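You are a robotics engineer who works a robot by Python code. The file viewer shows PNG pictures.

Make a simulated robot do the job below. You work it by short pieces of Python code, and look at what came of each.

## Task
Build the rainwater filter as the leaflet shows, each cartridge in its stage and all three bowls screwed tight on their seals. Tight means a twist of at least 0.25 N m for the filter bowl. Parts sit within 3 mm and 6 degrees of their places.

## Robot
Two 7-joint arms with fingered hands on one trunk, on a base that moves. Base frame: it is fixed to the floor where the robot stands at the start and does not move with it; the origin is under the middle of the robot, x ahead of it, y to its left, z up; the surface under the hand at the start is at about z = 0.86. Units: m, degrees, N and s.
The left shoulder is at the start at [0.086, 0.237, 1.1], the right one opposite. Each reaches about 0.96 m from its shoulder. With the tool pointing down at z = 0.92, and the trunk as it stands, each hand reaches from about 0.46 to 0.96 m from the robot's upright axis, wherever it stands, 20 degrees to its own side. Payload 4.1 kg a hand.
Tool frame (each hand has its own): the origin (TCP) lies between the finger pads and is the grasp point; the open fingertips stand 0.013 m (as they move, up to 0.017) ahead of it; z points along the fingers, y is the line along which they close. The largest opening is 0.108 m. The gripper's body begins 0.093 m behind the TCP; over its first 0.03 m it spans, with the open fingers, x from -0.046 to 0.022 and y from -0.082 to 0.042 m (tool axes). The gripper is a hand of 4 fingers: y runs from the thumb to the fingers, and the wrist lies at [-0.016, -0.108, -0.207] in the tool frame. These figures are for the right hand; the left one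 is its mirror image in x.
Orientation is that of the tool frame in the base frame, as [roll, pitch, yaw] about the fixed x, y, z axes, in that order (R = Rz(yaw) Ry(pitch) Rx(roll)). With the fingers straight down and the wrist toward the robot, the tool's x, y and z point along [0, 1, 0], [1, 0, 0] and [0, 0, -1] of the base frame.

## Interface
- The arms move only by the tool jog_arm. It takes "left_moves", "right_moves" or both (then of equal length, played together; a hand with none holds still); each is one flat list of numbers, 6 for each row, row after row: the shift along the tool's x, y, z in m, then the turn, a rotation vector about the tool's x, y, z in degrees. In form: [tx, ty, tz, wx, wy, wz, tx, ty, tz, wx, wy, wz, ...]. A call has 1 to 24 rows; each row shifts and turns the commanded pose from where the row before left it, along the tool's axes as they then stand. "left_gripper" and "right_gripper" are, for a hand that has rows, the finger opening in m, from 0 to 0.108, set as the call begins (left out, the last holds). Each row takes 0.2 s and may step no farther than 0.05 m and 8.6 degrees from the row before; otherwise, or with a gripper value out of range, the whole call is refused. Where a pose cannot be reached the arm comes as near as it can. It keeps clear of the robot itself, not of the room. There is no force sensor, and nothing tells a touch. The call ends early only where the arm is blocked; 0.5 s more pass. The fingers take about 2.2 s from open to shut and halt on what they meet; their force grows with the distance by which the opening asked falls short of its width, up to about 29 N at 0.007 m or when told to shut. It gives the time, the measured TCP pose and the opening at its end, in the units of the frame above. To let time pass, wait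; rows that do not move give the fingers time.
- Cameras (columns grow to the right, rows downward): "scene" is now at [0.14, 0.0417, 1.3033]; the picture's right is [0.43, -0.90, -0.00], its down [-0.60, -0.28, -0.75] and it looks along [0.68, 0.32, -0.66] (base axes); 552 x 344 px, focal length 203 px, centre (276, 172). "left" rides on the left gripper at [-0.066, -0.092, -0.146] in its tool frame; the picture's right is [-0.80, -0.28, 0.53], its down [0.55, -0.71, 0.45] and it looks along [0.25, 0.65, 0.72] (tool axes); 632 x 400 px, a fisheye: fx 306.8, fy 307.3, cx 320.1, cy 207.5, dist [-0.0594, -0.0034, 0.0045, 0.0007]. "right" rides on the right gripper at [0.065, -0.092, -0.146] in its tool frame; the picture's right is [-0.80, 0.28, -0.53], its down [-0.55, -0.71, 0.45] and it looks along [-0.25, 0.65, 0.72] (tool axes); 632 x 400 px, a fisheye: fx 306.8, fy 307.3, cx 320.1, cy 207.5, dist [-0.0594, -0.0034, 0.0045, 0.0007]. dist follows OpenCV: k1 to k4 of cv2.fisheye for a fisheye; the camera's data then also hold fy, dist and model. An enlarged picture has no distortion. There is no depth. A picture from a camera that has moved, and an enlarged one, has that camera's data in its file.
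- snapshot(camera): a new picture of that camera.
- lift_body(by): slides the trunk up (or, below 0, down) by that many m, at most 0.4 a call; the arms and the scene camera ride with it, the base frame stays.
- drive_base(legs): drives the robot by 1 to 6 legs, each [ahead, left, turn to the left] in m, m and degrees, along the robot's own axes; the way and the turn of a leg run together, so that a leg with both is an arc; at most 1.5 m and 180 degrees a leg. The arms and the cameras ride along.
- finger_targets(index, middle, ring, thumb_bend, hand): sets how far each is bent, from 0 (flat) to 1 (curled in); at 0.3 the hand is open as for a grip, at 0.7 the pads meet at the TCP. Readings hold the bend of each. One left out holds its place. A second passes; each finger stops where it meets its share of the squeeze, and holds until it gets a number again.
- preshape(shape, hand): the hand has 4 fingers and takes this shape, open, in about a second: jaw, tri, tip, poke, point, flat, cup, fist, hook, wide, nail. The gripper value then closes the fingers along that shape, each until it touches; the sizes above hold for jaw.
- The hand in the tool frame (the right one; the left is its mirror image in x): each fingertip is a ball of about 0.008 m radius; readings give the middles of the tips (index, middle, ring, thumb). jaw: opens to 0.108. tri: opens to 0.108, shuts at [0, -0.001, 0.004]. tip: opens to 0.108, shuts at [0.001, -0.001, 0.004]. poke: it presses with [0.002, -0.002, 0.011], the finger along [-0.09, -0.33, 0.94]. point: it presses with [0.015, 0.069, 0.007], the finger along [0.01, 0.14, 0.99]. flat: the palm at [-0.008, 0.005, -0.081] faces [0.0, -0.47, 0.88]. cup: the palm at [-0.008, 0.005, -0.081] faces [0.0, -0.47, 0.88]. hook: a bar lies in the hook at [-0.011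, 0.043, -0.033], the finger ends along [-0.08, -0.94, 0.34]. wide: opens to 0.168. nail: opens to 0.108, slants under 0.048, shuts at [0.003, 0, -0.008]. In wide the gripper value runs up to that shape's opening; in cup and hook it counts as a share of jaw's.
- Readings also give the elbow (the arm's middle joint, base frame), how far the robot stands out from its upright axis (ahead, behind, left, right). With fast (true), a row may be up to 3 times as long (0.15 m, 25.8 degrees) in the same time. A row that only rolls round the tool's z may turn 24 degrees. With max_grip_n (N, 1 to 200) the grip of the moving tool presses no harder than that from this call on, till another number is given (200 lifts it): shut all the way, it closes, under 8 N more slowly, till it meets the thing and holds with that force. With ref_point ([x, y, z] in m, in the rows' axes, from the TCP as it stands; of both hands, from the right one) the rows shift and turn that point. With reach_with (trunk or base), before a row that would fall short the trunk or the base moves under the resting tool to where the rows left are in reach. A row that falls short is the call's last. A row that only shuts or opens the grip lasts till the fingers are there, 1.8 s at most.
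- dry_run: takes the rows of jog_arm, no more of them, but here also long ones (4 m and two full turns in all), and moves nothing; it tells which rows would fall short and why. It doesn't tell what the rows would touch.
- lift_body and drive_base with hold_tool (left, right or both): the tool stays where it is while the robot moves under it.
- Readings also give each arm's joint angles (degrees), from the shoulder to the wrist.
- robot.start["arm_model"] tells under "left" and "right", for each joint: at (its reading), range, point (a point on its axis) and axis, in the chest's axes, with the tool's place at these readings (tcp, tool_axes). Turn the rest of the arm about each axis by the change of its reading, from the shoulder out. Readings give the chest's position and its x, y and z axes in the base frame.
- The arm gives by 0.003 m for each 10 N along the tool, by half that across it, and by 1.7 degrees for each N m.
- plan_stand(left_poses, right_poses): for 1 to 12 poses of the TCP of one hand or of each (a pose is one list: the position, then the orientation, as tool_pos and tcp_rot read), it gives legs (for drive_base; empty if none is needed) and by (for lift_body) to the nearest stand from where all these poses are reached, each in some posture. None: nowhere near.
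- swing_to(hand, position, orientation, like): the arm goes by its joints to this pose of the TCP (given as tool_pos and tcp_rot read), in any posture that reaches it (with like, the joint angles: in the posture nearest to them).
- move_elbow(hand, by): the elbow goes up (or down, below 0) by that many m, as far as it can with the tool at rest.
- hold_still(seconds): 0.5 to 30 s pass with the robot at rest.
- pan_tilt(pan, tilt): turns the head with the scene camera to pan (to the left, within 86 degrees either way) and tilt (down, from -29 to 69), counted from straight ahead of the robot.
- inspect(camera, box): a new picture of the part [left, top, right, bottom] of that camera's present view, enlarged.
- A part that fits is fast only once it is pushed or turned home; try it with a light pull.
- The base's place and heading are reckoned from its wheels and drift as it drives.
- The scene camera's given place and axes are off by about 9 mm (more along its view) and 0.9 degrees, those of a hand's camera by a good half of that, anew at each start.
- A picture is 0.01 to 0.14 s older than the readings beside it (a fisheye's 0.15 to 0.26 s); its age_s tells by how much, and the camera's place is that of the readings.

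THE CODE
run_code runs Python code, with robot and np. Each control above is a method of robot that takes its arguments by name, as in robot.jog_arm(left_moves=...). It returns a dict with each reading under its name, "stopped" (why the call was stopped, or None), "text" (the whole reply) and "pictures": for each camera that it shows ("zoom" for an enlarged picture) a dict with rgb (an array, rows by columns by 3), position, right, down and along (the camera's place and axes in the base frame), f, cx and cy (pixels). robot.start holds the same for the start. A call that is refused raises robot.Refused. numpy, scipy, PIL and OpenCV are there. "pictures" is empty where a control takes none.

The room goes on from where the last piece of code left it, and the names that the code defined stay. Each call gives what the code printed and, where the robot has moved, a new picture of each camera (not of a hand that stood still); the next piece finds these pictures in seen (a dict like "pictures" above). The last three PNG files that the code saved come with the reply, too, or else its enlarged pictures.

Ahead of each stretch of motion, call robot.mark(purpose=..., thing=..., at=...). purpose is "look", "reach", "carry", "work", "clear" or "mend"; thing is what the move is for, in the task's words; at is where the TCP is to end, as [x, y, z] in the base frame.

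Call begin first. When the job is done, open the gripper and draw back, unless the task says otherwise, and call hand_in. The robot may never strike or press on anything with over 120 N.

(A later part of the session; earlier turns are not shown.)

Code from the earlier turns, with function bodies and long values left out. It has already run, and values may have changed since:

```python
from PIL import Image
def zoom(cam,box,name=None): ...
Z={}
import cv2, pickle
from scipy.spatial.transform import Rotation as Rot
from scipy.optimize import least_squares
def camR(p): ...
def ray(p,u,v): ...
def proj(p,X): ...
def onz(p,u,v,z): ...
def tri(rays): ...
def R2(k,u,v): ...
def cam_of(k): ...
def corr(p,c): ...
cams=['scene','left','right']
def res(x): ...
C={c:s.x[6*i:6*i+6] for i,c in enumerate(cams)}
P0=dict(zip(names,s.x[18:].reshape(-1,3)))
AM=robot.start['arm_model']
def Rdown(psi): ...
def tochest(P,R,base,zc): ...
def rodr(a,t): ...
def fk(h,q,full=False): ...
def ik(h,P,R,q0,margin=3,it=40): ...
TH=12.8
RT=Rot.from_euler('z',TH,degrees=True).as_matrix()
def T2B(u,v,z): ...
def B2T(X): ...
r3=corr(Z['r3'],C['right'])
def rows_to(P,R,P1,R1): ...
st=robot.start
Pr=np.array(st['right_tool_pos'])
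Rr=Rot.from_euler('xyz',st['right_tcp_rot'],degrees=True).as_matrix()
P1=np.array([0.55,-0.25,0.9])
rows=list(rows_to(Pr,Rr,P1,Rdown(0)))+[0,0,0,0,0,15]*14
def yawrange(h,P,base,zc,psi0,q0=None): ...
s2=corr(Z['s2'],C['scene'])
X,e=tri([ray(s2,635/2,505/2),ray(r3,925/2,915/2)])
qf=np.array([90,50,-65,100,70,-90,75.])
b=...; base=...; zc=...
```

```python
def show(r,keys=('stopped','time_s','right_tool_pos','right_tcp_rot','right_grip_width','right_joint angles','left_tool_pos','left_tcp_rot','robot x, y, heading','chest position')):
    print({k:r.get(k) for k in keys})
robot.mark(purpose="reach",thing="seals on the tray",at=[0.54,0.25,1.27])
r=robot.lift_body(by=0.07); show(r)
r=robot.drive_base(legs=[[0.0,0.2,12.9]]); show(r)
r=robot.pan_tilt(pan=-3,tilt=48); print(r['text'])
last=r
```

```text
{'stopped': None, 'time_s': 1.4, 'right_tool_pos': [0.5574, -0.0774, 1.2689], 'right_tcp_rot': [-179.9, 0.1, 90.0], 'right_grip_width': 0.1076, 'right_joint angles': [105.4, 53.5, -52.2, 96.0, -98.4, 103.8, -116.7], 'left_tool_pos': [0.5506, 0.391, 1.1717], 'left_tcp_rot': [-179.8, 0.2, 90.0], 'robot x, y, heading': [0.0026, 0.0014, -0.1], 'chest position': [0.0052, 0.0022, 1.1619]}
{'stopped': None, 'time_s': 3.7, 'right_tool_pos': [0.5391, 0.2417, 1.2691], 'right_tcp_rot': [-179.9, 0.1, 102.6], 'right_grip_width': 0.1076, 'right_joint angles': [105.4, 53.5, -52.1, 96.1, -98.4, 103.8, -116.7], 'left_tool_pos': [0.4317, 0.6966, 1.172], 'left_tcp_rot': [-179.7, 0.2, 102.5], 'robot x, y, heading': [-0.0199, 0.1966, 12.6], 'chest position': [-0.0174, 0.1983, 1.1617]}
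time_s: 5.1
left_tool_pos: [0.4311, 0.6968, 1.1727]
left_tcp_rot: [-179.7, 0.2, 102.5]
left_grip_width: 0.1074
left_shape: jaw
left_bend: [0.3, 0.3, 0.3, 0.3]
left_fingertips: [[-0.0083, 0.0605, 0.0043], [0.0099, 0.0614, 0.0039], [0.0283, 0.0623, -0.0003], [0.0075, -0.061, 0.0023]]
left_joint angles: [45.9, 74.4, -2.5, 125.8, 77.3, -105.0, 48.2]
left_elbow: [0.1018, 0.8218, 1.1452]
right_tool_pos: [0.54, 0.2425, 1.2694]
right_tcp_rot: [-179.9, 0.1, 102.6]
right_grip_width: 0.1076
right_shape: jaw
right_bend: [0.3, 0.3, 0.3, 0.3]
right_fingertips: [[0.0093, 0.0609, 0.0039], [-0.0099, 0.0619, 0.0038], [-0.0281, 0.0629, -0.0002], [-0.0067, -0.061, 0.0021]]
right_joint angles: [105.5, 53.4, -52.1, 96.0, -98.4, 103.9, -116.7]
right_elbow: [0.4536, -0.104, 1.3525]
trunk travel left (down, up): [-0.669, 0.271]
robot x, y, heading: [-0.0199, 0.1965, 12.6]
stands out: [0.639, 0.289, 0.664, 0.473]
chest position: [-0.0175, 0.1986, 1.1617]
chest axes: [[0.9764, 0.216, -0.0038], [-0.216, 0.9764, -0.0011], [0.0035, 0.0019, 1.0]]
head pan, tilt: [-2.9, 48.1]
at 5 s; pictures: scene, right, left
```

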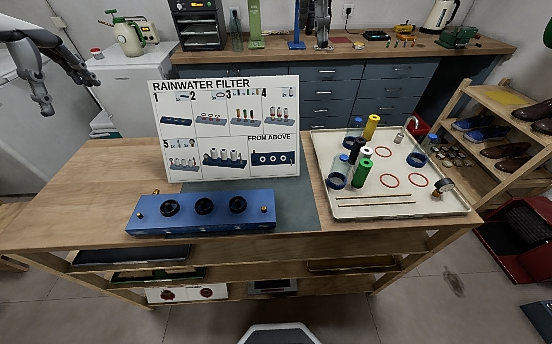

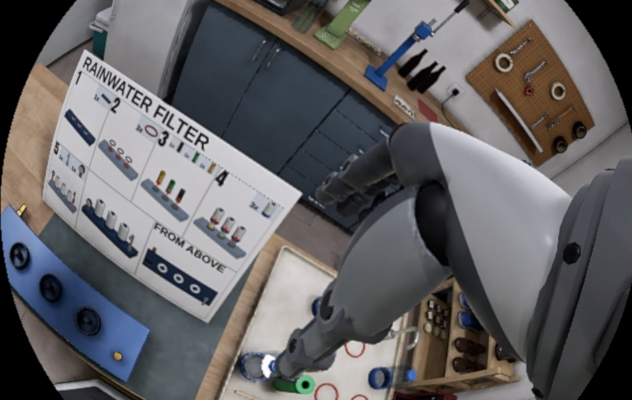

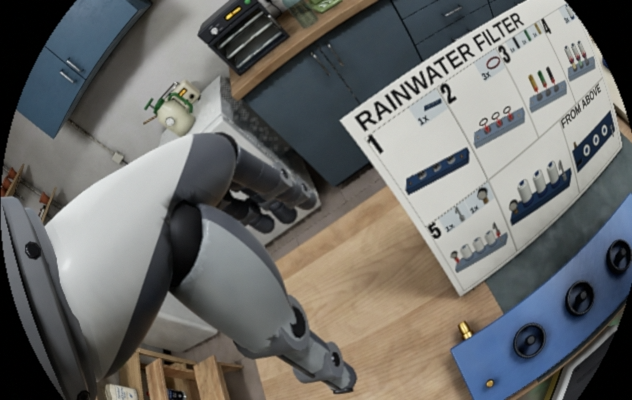

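```python
def look(cam,X,half,name=None):
    base=robot.snapshot(camera=cam)['pictures'][cam]
    u,v=proj(corr(base,C[cam]),X)[0]; H,W=base['rgb'].shape[:2]
    hx=half*(W/H if cam=='scene' else 1); hy=half
    u=np.clip(u,hx,W-hx); v=np.clip(v,hy,H-hy)
    p=dict(zoom(cam,[int(round(u-hx)),int(round(v-hy)),int(round(u+hx)),int(round(v+hy))],name)); p['cam']=cam
    return p
zoom("right",[40,50,300,330],'a.png')
Z['a1']=look('right',P0['p3'],55,'b.png')
Z['a2']=look('left',P0['p1'],60,'c.png')
print(robot.snapshot(camera='right').keys())
```

```text
dict_keys(['stopped', 'text', 'taken', 'pictures'])
at 5 s; pictures: a.png, b.png, c.png
```

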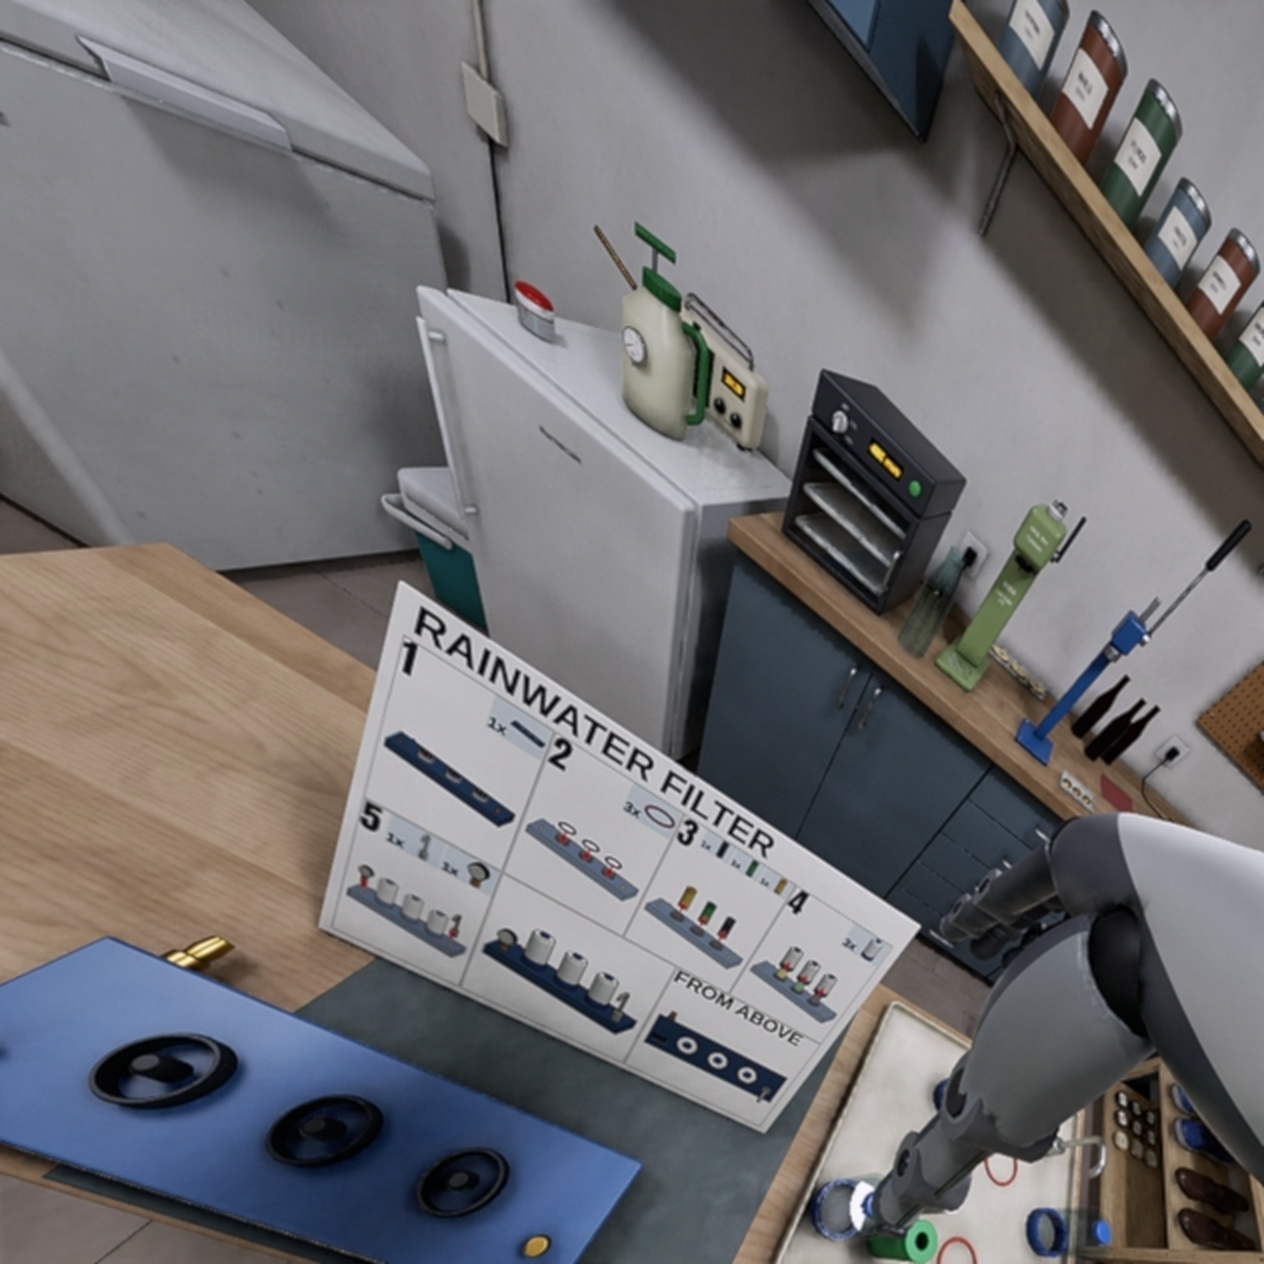

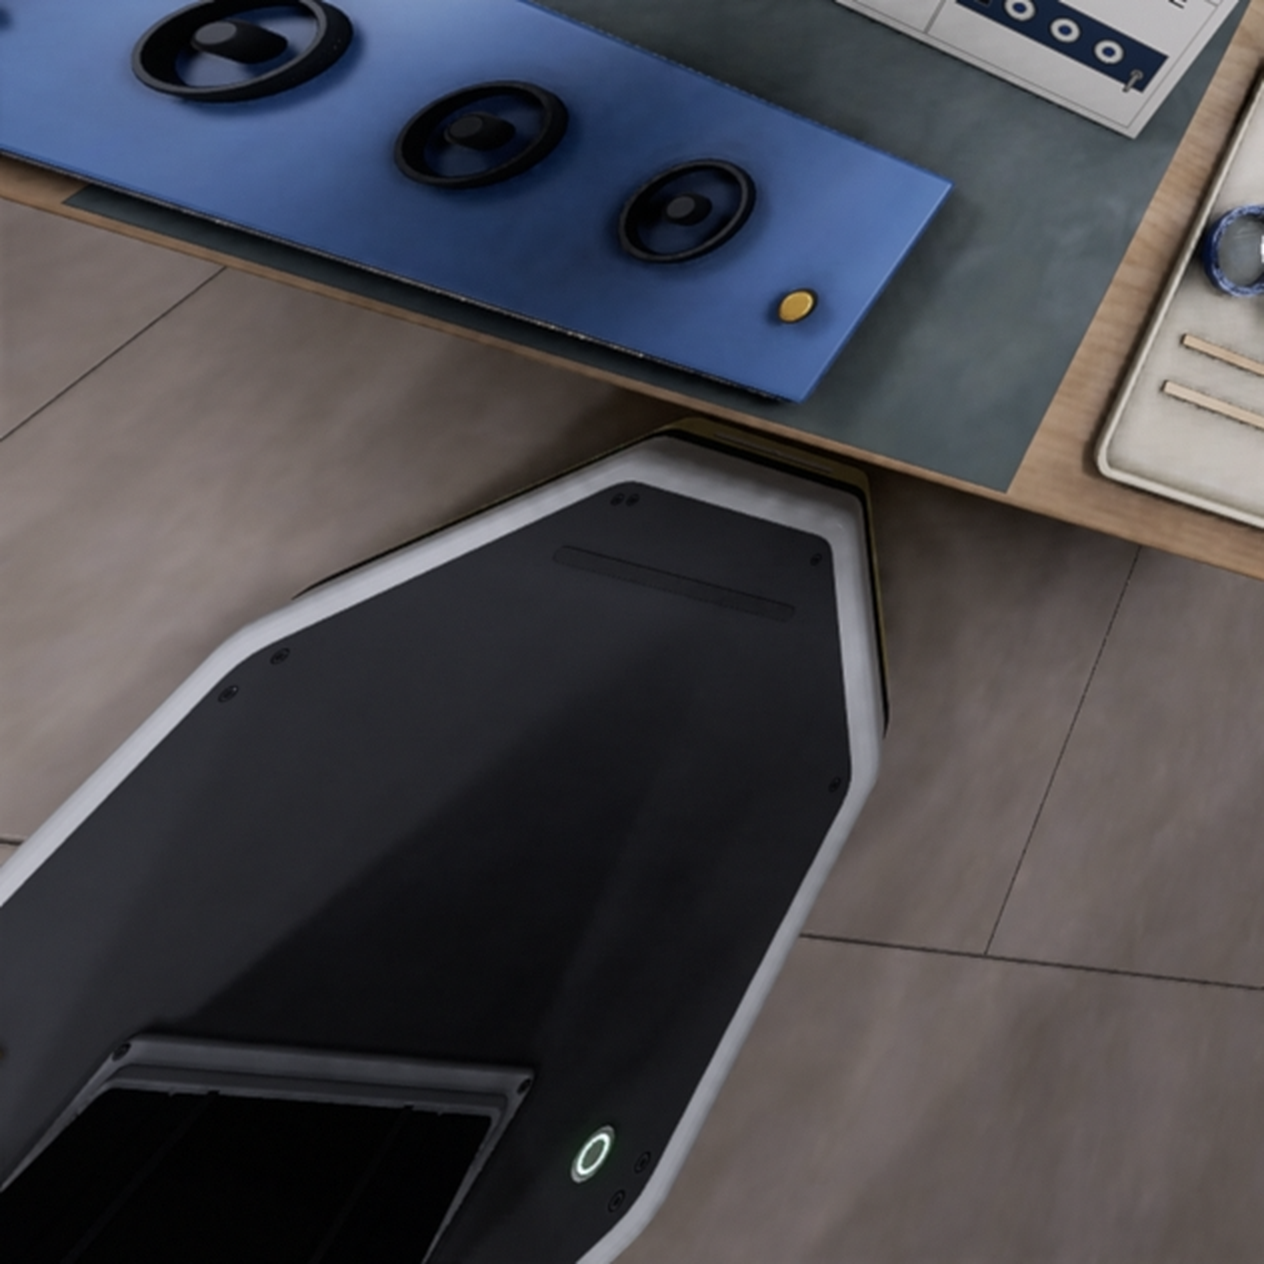

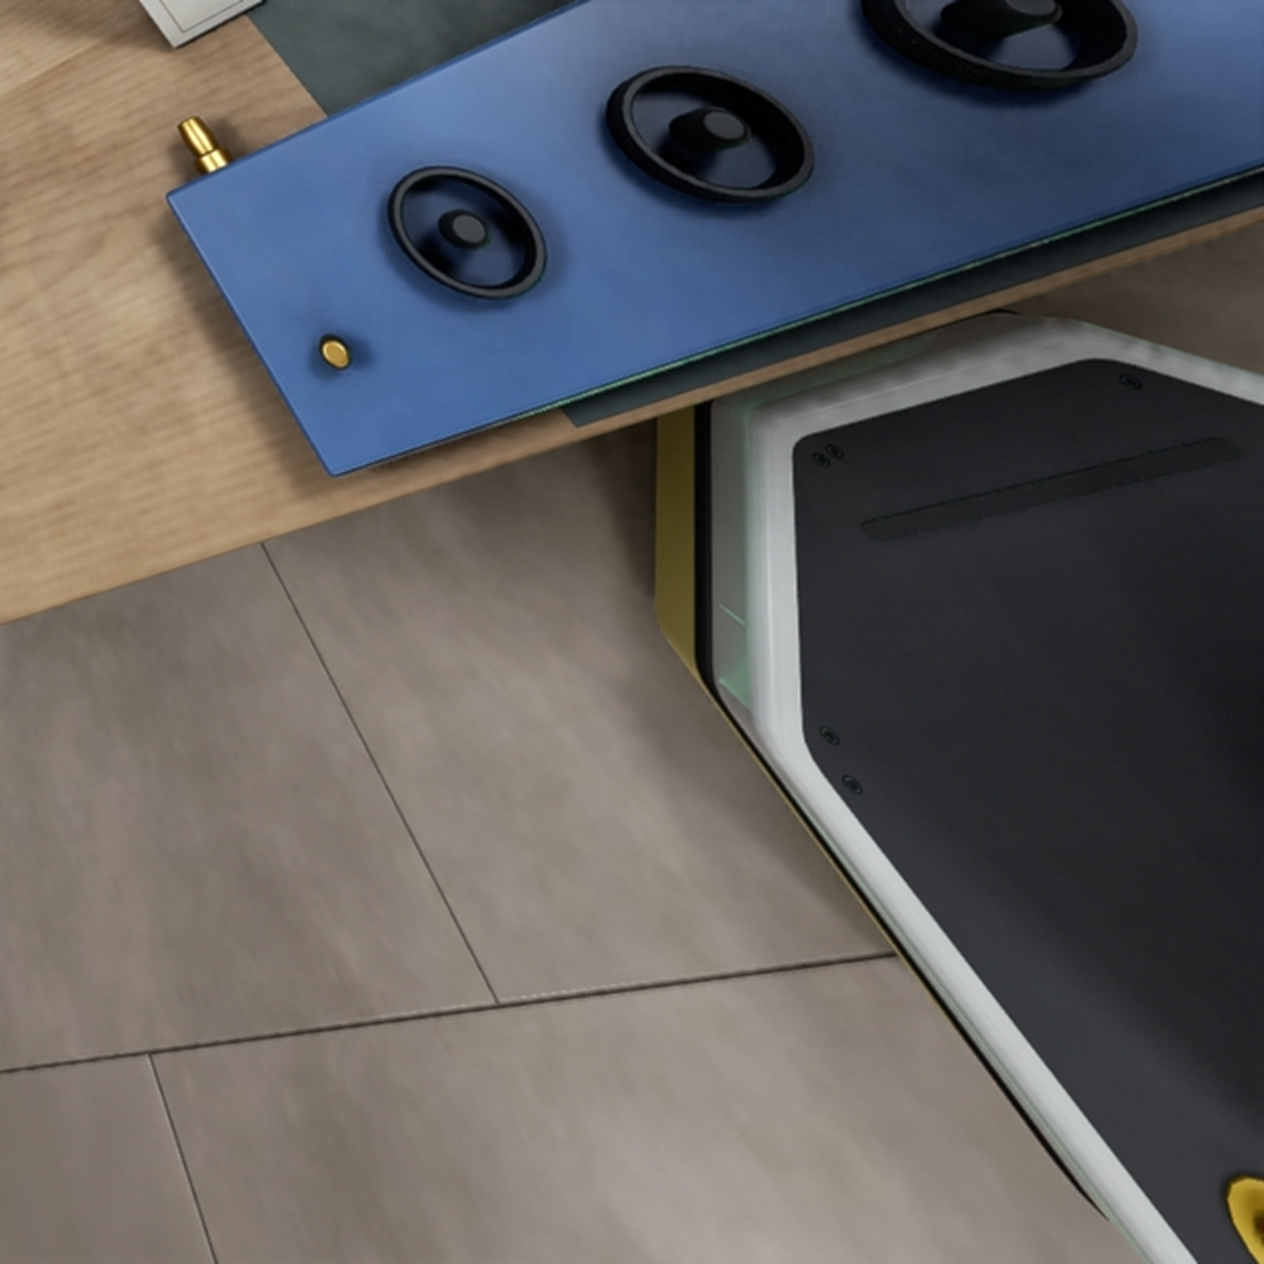

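```python
V={}   # name -> picture (raw zoom, nominal pose)
snap={}
def fresh(cams=('scene','left','right')):
    for c in cams: snap[c]=robot.snapshot(camera=c)['pictures'][c]
def grab(cam,X,rad):
    base=snap[cam]; b=corr(base,C[cam]); X=np.array(X,float)
    d=X-b['position']; d/=np.linalg.norm(d); e1=np.cross(d,[0.01,0.02,1]);e1/=np.linalg.norm(e1);e2=np.cross(d,e1)
    a=np.linspace(0,2*np.pi,16); uv=proj(b,X+rad*(np.outer(np.cos(a),e1)+np.outer(np.sin(a),e2)))
    H,W=base['rgb'].shape[:2]; lo=np.floor(uv.min(0));hi=np.ceil(uv.max(0))
    lo=np.clip(lo,0,[W-8,H-8]); hi=np.clip(hi,lo+8,[W,H])
    p=dict(robot.inspect(camera=cam,box=[int(lo[0]),int(lo[1]),int(hi[0]),int(hi[1])])['pictures']['zoom']); p['cam']=cam
    p['X']=X;p['rad']=rad
    return p
def rect(p,X=None,rad=None,N=500,up=None):
    X=p['X'] if X is None else np.array(X); rad=p['rad'] if rad is None else rad
    b=corr(p,C[p['cam']]); d=X-b['position']; D=np.linalg.norm(d); d/=D
    if up is None: up=np.array([0,0,1.]) if abs(d[2])<0.93 else T2B(1,0,0)
    e1=np.cross(d,up);e1/=np.linalg.norm(e1);e2=np.cross(d,e1)
    q={'position':b['position'],'right':e1,'down':e2,'along':d,'f':N/2*D/rad,'cx':N/2,'cy':N/2}
    uu,vv=np.meshgrid(np.arange(N)+.5,np.arange(N)+.5)
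    Pw=b['position']+np.outer((uu.ravel()-N/2)/q['f'],e1)+np.outer((vv.ravel()-N/2)/q['f'],e2)+d
    m=(proj(b,Pw)-0.5).astype(np.float32).reshape(N,N,2)
    q['rgb']=cv2.remap(np.ascontiguousarray(p['rgb']),m[...,0],m[...,1],cv2.INTER_CUBIC)
    return q
def circ(X,r,n=72,R=None):
    a=np.linspace(0,2*np.pi,n,endpoint=False); L=np.c_[r*np.cos(a),r*np.sin(a),0*a]
    return np.array(X)+(L if R is None else L@R.T)
def draw(q,Xs,col=(0,255,0),rad=1):
    im=np.ascontiguousarray(q['rgb'])
    for u,v in proj(q,Xs): cv2.circle(im,(int((u-.5)*8),int((v-.5)*8)),rad*6,col,-1,cv2.LINE_AA,3)
    q['rgb']=im; return q
def sheet(qs,name,cols=3,gamma=1.0):
    ims=[q['rgb'] if isinstance(q,dict) else q for q in qs]
    while len(ims)%cols: ims.append(np.zeros_like(ims[0]))
    im=np.vstack([np.hstack(ims[i:i+cols]) for i in range(0,len(ims),cols)])
    if gamma!=1: im=(255*(im/255.)**gamma).astype(np.uint8)
    Image.fromarray(im).save(name)
fresh()
for c in cams:
    for n in('p1','p2','p3','in','out'):
        V[f'A_{c}_{n}']=grab(c,P0[n]-[0,0,0.012],0.04)
sheet([rect(V[f'A_{c}_{n}'],N=420) for c in cams for n in('p1','p2','p3')],'a.png',gamma=0.6)
sheet([rect(V[f'A_{c}_{n}'],N=420) for n in('in','out') for c in cams ],'b.png',gamma=0.6)
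print({k:round(v['f']) for k,v in V.items()})
```

```text
{'A_scene_p1': 2250, 'A_scene_p2': 2250, 'A_scene_p3': 2250, 'A_scene_in': 2114, 'A_scene_out': 2250, 'A_left_p1': 1211, 'A_left_p2': 961, 'A_left_p3': 307, 'A_left_in': 1427, 'A_left_out': 1750, 'A_right_p1': 310, 'A_right_p2': 1108, 'A_right_p3': 1341, 'A_right_in': 302, 'A_right_out': 1460}
at 5 s; pictures: a.png, b.png
```

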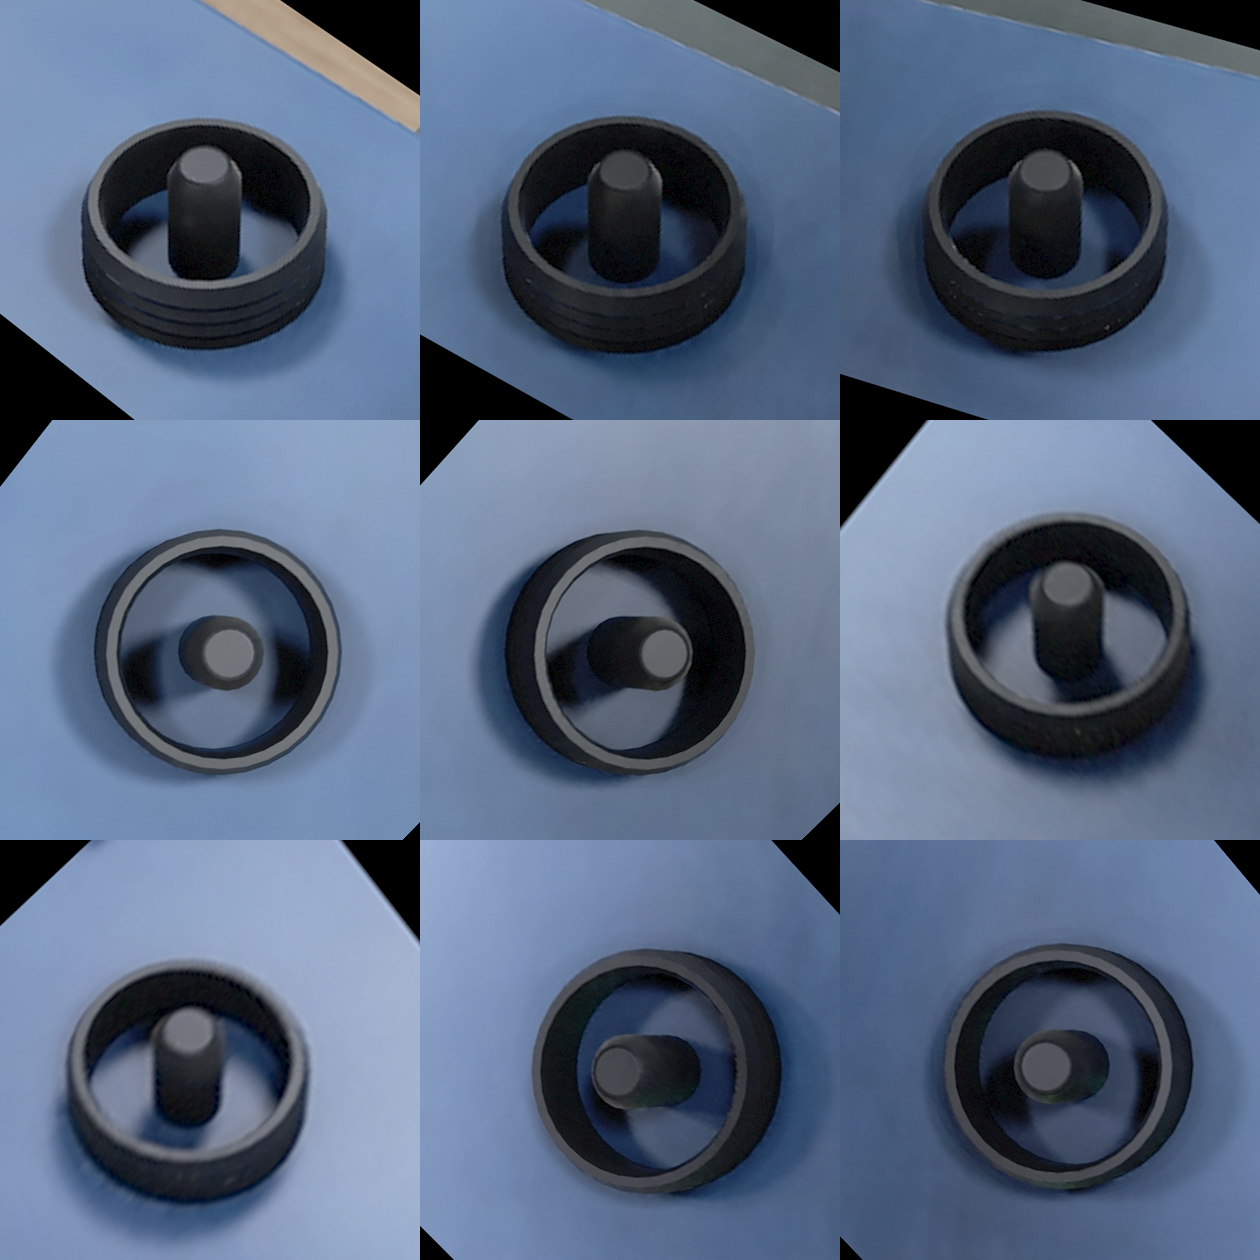

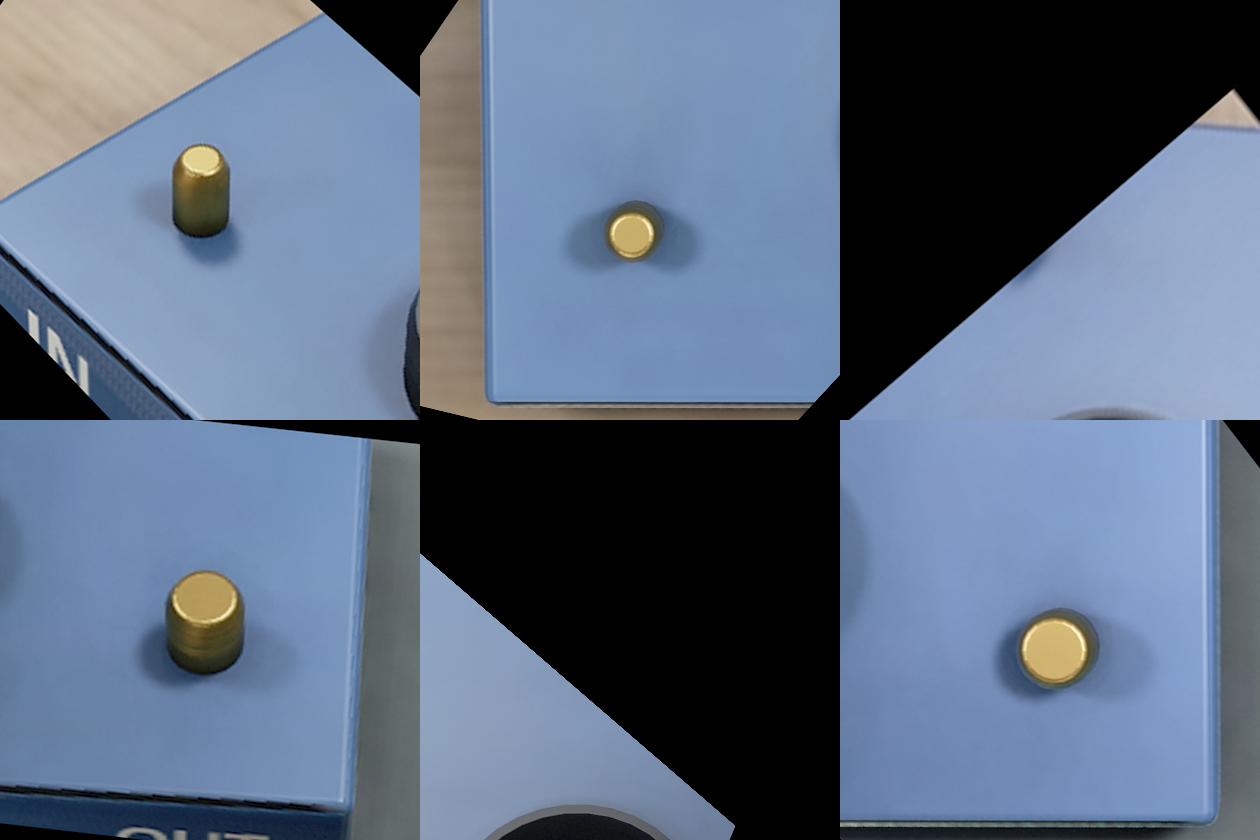

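```python
for c in ('scene','right'):
    for n in('ring1','ring2','ring3'):
        V[f'A_{c}_{n}']=grab(c,P0[n],0.04)
sheet([rect(V[f'A_{c}_{n}'],N=420) for c in ('scene','right') for n in('ring1','ring2','ring3')],'a.png')
from scipy.spatial.transform import Slerp
def RT_(psi): return Rdown(psi+TH)     # psi in the table's frame
def pose(h,r=None):
    r=last if r is None else r
    return np.array(r[h+'_tool_pos']),Rot.from_euler('xyz',r[h+'_tcp_rot'],degrees=True).as_matrix()
cmd={h:pose(h) for h in('left','right')}
def plan(start,wps,v=0.04,w=7.5,blend=0.04,n=None,ease=True):
    """dense blended path through waypoints -> list of poses, one per row"""
    Ps=[np.array(start[0])]+[np.array(p,float) for p,_ in wps]; Rs=[start[1]]
    for _,R in wps: Rs.append(Rs[-1] if R is None else R)
    cost=[max(np.linalg.norm(Ps[i+1]-Ps[i])/v,np.degrees(Rot.from_matrix(Rs[i].T@Rs[i+1]).magnitude())/w,1e-3) for i in range(len(wps))]
    s=np.r_[0,np.cumsum(cost)]; S=s[-1]; ss=np.linspace(0,S,600)
    P=np.c_[[np.interp(ss,s,np.array(Ps)[:,k]) for k in range(3)]].T
    sl=Slerp(s,Rot.from_matrix(np.array(Rs)))
    k=int(min(blend/v/S*600,250))
    if k>1 and len(wps)>1:
        pad=np.r_[2*P[0]-P[k:0:-1],P,2*P[-1]-P[-2:-k-2:-1]]
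        ker=np.ones(2*k+1)/(2*k+1); P=np.c_[[np.convolve(pad[:,j],ker,'valid') for j in range(3)]].T
    if n is None: n=max(1,int(np.ceil(S+(1.5 if ease and S>1.2 else 0))))
    vel=np.ones(n)
    if ease and n>=3: vel[0]=0.5; vel[-1]=0.35; vel[-2]=0.8 if n>3 else 1
    t=np.clip(np.cumsum(vel)/vel.sum()*S,0,S)
    return [(np.array([np.interp(x,ss,P[:,j]) for j in range(3)]),sl(x).as_matrix()) for x in t]
def torows(start,poses):
    out=[];P,R=start
    for P1,R1 in poses: out+=list(rows_to(P,R,P1,R1)); P,R=P1,R1
    return [float(x) for x in out]
def psi_of(R): return np.degrees(np.arctan2(R[1,1],R[0,1]))-TH
def report(h='right'):
    P,R=pose(h); Pc,Rc=cmd[h]
    print(h,'T',B2T(P),'psi %.2f'%psi_of(R),'meas-cmd mm',(B2T(P-Pc)*1000).round(2),'deg',B2T(np.degrees(Rot.from_matrix(R@Rc.T).as_rotvec())).round(2),'w',last[h+'_grip_width'],'stop',last['stopped'],'t',last['time_s'])
    print('   q',last[h+'_joint angles'],'bend',last[h+'_bend'],'tips',last[h+'_fingertips'])
def run(poses,h='right',grip=None,force=None,dry=False,other=None):
    global last
    o='left' if h=='right' else 'right'
    for i in range(0,len(poses),24):
        ch=poses[i:i+24]; kw={h+'_moves':torows(cmd[h],ch)}
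        if other is not None: kw[o+'_moves']=torows(cmd[o],other[i:i+24])
        if dry: print(robot.dry_run(**kw)['text']); return
        if grip is not None: kw[h+'_gripper']=float(grip)
        if force is not None: kw['max_grip_n']=force
        last=robot.jog_arm(**kw); cmd[h]=ch[-1]
        if other is not None: cmd[o]=other[i:i+24][-1]
        if last['stopped']: print('STOPPED',last['text']); break
    report(h)
RL=RT_(-55)@Rot.from_euler('x',-25,degrees=True).as_matrix()
print(RT.T@RL)
PL=T2B(0.42,0.70,0.96); print('cam',B2T(PL+RL@[-0.066,-0.092,-0.146]),'wrist',B2T(PL+RL@[0.016,-0.108,-0.207]))
pr=plan(cmd['right'],[(np.r_[P0['ring1'][:2],1.06],RT_(-30)),(np.r_[P0['ring1'][:2],0.93],None)])
pl=plan(cmd['left'],[(PL,RL)],n=len(pr)); print(len(pr))
run(pr,other=pl,dry=True)
```

```text
[[ 0.8192  0.5198  0.2424]
 [ 0.5736 -0.7424 -0.3462]
 [ 0.      0.4226 -0.9063]]
cam [0.2827 0.781  1.0534] wrist [0.3268 0.861  1.102 ]
14
every row is in reach
left fingertips at the last pose, as now bent (base frame): [[0.291, 0.731, 0.983], [0.304, 0.744, 0.983], [0.315, 0.759, 0.987], [0.219, 0.818, 0.933]]
right fingertips at the last pose, as now bent (base frame): [[0.646, -0.059, 0.926], [0.641, -0.078, 0.926], [0.636, -0.095, 0.93], [0.524, -0.038, 0.928]]
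at 5 s; pictures: scene, a.png
```

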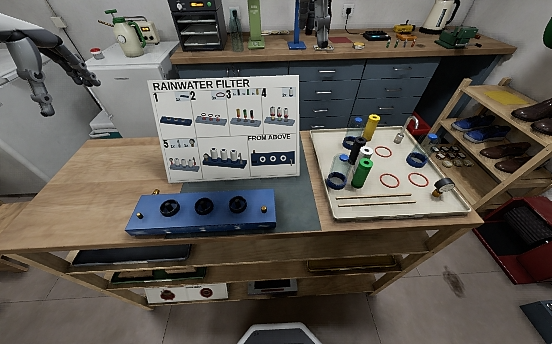

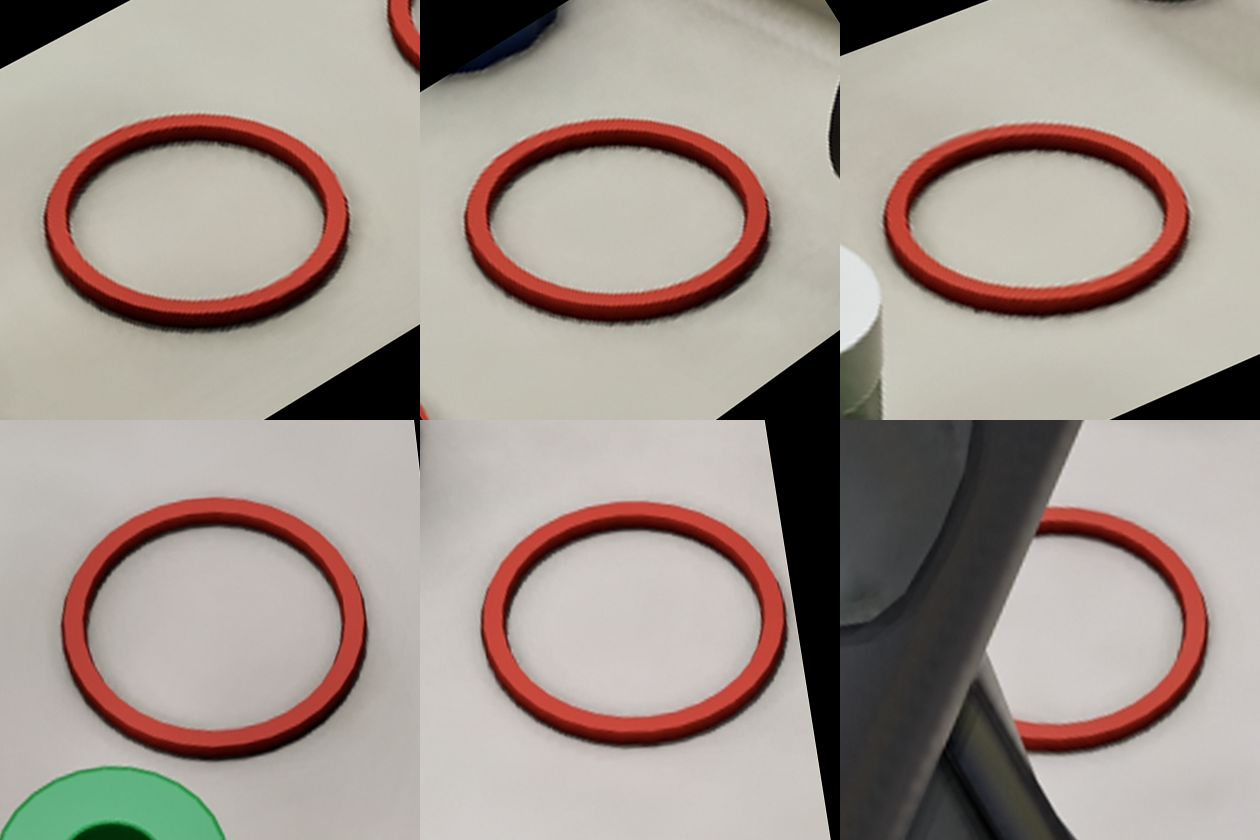

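```python
for n in('green','white','black','yellow','bA','bB','bC'):
    V[f'A_scene_{n}']=grab('scene',P0[n],0.03)
for n in('green','bC'):
    V[f'A_right_{n}']=grab('right',P0[n],0.03)
robot.mark(purpose="reach",thing="first seal",at=[float(P0['ring1'][0]),float(P0['ring1'][1]),0.875])
last=robot.preshape(shape='tri',hand='right')
run(pr,other=pl,grip=0.068); report('left')
```

```text
right T [ 0.5609 -0.1804  0.9305] psi -30.20 meas-cmd mm [-0.76 -3.58  0.5 ] deg [-0.14 -0.04 -0.2 ] w 0.0662 stop None t 10.0
   q [63.3, 87.4, -64.6, 121.0, -123.6, 76.1, -94.5] bend [0.45, 0.45, 0.95, 0.46] tips [[0.0087, 0.0412, 0.0044], [-0.0101, 0.0409, 0.0035], [-0.0274, -0.0088, -0.0602], [-0.0036, -0.0426, 0.0033]]
left T [0.4207 0.7004 0.9591] psi -55.24 meas-cmd mm [ 0.73  0.39 -0.9 ] deg [ 0.17 -0.25 -0.1 ] w 0.1074 stop None t 10.0
   q [-8.4, 46.4, 50.1, 116.2, 110.9, -96.9, -41.7] bend [0.3, 0.3, 0.3, 0.3] tips [[-0.0083, 0.0605, 0.0043], [0.0099, 0.0614, 0.0039], [0.0283, 0.0623, -0.0003], [0.0075, -0.061, 0.0023]]
at 10 s; pictures: scene, right, left, 071_zoom.png, 072_zoom.png, 073_zoom.png
```

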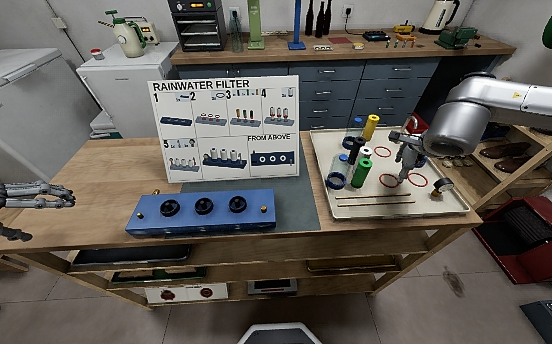

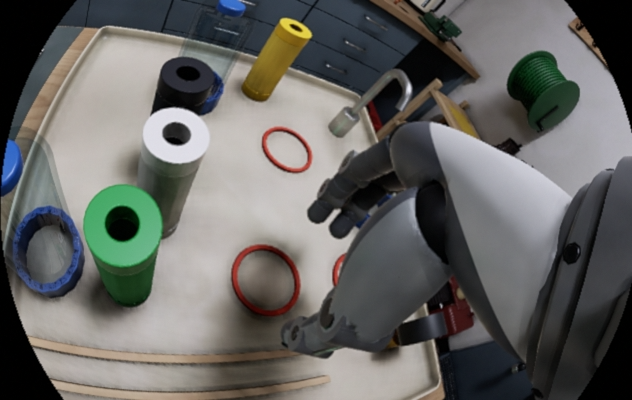

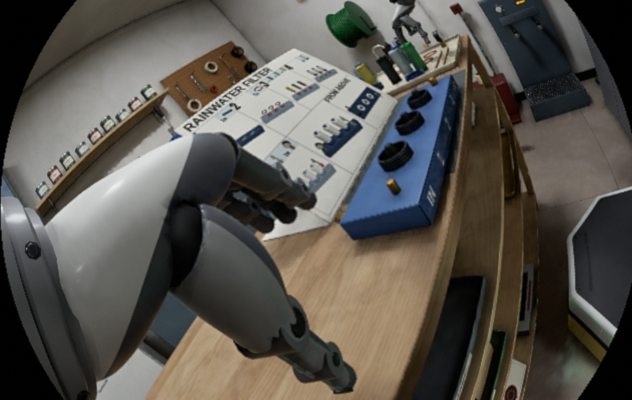

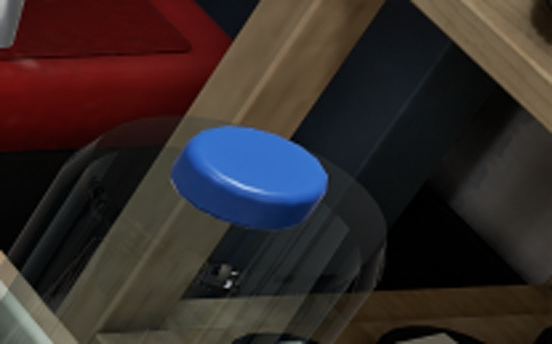

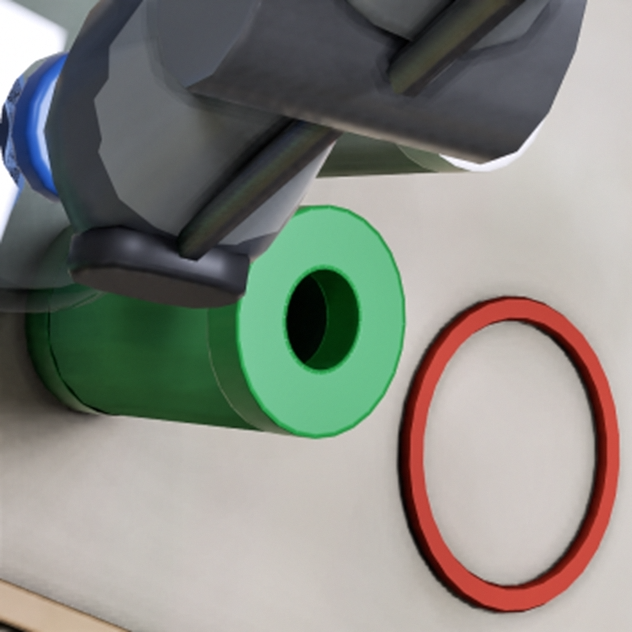

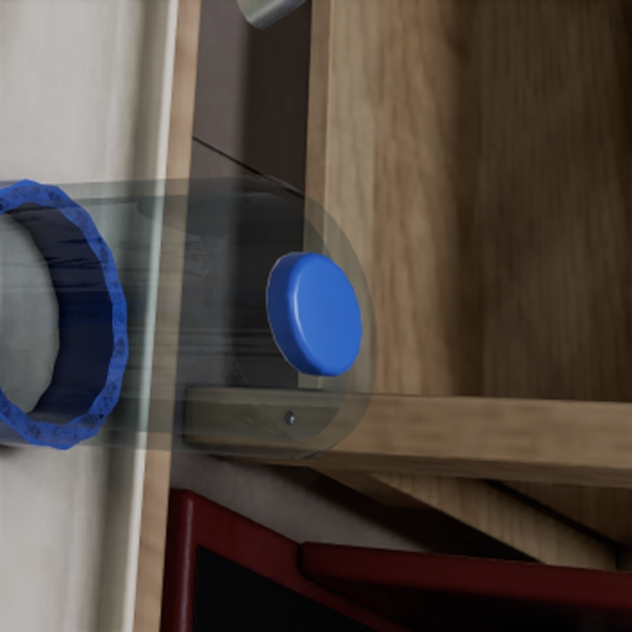

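```python
from scipy.ndimage import map_coordinates, gaussian_filter, gaussian_filter1d
fresh()
print(snap['right']['position'], seen['right']['position'])
for n in('ring1','ring3'): V[f'B_right_{n}']=grab('right',P0[n],0.036)
for n in('green','white','black','yellow'): V[f'B_right_{n}']=grab('right',P0[n],0.024)
for n in('p1','p2','p3','in','out'): V[f'B_left_{n}']=grab('left',P0[n]-[0,0,0.012],0.035)
def chanimg(p,ch):
    im=p['rgb'].astype(float)
    return {'lum':im.mean(2),'R':im[...,0],'G':im[...,1],'B':im[...,2],'red':im[...,0]-0.5*(im[...,1]+im[...,2]),'grn':im[...,1]-0.5*(im[...,0]+im[...,2]),
            'yel':0.5*(im[...,0]+im[...,1])-im[...,2],'blu':im[...,2]-0.5*(im[...,0]+im[...,1]),'llum':60*np.log(im.mean(2)+8)}[ch]
def edges(p,X,r,ch,sign,search=0.002,n=72,R=None,thr=0.35,sel=None,sig=1.0):
    """sign=+1: channel rises outward. returns pixel points in p"""
    b=corr(p,C[p['cam']]); img=gaussian_filter(chanimg(p,ch),sig)
    Pw=circ(X,r,n,R); uv=proj(b,Pw); c=proj(b,X)[0]
    t=np.roll(uv,-1,0)-np.roll(uv,1,0); nr=np.c_[t[:,1],-t[:,0]]; nr/=np.linalg.norm(nr,axis=1)[:,None]
    nr*=np.sign(((uv-c)*nr).sum(1))[:,None]
    sc=np.linalg.norm(uv-c,axis=1).max()/r; L=max(3,search*sc); s=np.arange(-L,L+.01,0.25)
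    out=[];gs=[];H,W=img.shape
    for i in range(n):
        if sel is not None and not sel(Pw[i]): continue
        q=uv[i]+np.outer(s,nr[i])
        if q.min()<2 or q[:,0].max()>W-2 or q[:,1].max()>H-2: continue
        g=sign*np.gradient(gaussian_filter1d(map_coordinates(img,[q[:,1]-.5,q[:,0]-.5],order=1),2)); k=np.argmax(g)
        if 0<k<len(s)-1: out.append(q[k]); gs.append(g[k])
    if not out: return np.zeros((0,2))
    out=np.array(out);gs=np.array(gs)
    return out[gs>thr*np.percentile(gs,75)]
def rays(b,uv):
    d=np.c_[(uv[:,0]-b['cx'])/b['f'],(uv[:,1]-b['cy'])/b['f'],np.ones(len(uv))]@camR(b).T
    return d/np.linalg.norm(d,axis=1)[:,None]
def cres(b,uv,X,r,nrm=np.array([0,0,1.])):
    """distance (m, across the view) of edge rays from the circle"""
    d=rays(b,uv); o=b['position']; t=((X-o)@nrm)/(d@nrm); Q=o+d*t[:,None]-X
    rr=np.linalg.norm(Q,axis=1); e=Q/rr[:,None]; tg=np.cross(nrm,e); m=np.cross(tg,d); m/=np.linalg.norm(m,axis=1)[:,None]
    return (rr-r)*np.abs((m*e).sum(1))
def fit1(p,X,r,ch,sign,search=(0.005,0.0015,0.0008),freeR=True,**kw):
    b=corr(p,C[p['cam']]); X=np.array(X,float)
    for i,sr in enumerate(search):
        uv=edges(p,X,r,ch,sign,sr,**kw)
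        if len(uv)<8: return X,r,uv,9
        fr=freeR and i>0
        s=least_squares(lambda x:cres(b,uv,np.r_[x[:2],X[2]],x[2] if fr else r)*1000,np.r_[X[:2],r],loss='cauchy',f_scale=0.5 if i==0 else 0.15)
        X=np.r_[s.x[:2],X[2]]; r=s.x[2] if fr else r
    ok=np.abs(s.fun)<0.35
    return X,r,uv[ok],float(np.std(s.fun[ok]))
def overlay(p,uv,X=None,rad=None,N=300):
    q=rect(p,X,rad,N); b=corr(p,C[p['cam']])
    return draw(q,b['position']+rays(b,uv)*0.3) if len(uv) else q
spec={'ring':(0.0286,'R',-1),'green':(0.0165,'grn',-1),'white':(0.0165,'lum',-1)}
qs=[]
for k in V:
    n=k.split('_')[2]
    if n.startswith('ring'):
        X,r,uv,e=fit1(V[k],np.r_[P0[n][:2],0.8635],0.0286,'red',-1); print(k,B2T(X),round(r,5),len(uv),round(e,3)); qs.append(overlay(V[k],uv))
sheet(qs,'a.png',4)
sheet([rect(V[k],N=300) for k in V if k.startswith('B_') and 'ring' not in k],'b.png',4,gamma=0.7)
```

```text
[0.5175 0.0376 1.0746] [0.5175 0.0376 1.0746]
A_scene_ring1 [ 0.5654 -0.177   0.8635] 0.02854 70 0.132
A_scene_ring2 [ 0.5638 -0.2692  0.8635] 0.02854 66 0.118
A_scene_ring3 [ 0.6999 -0.2115  0.8635] 0.02847 64 0.132
A_right_ring1 [ 0.5618 -0.1813  0.8635] 0.02883 72 0.134
A_right_ring2 [ 0.5604 -0.2746  0.8635] 0.02882 58 0.117
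A_right_ring3 [ 0.6984 -0.2143  0.8635] 0.03021 38 0.142
B_right_ring1 [ 0.5696 -0.1775  0.8635] 0.02926 63 0.092
B_right_ring3 [ 0.705  -0.2111  0.8635] 0.02928 41 0.149
at 10 s; pictures: a.png, b.png
```

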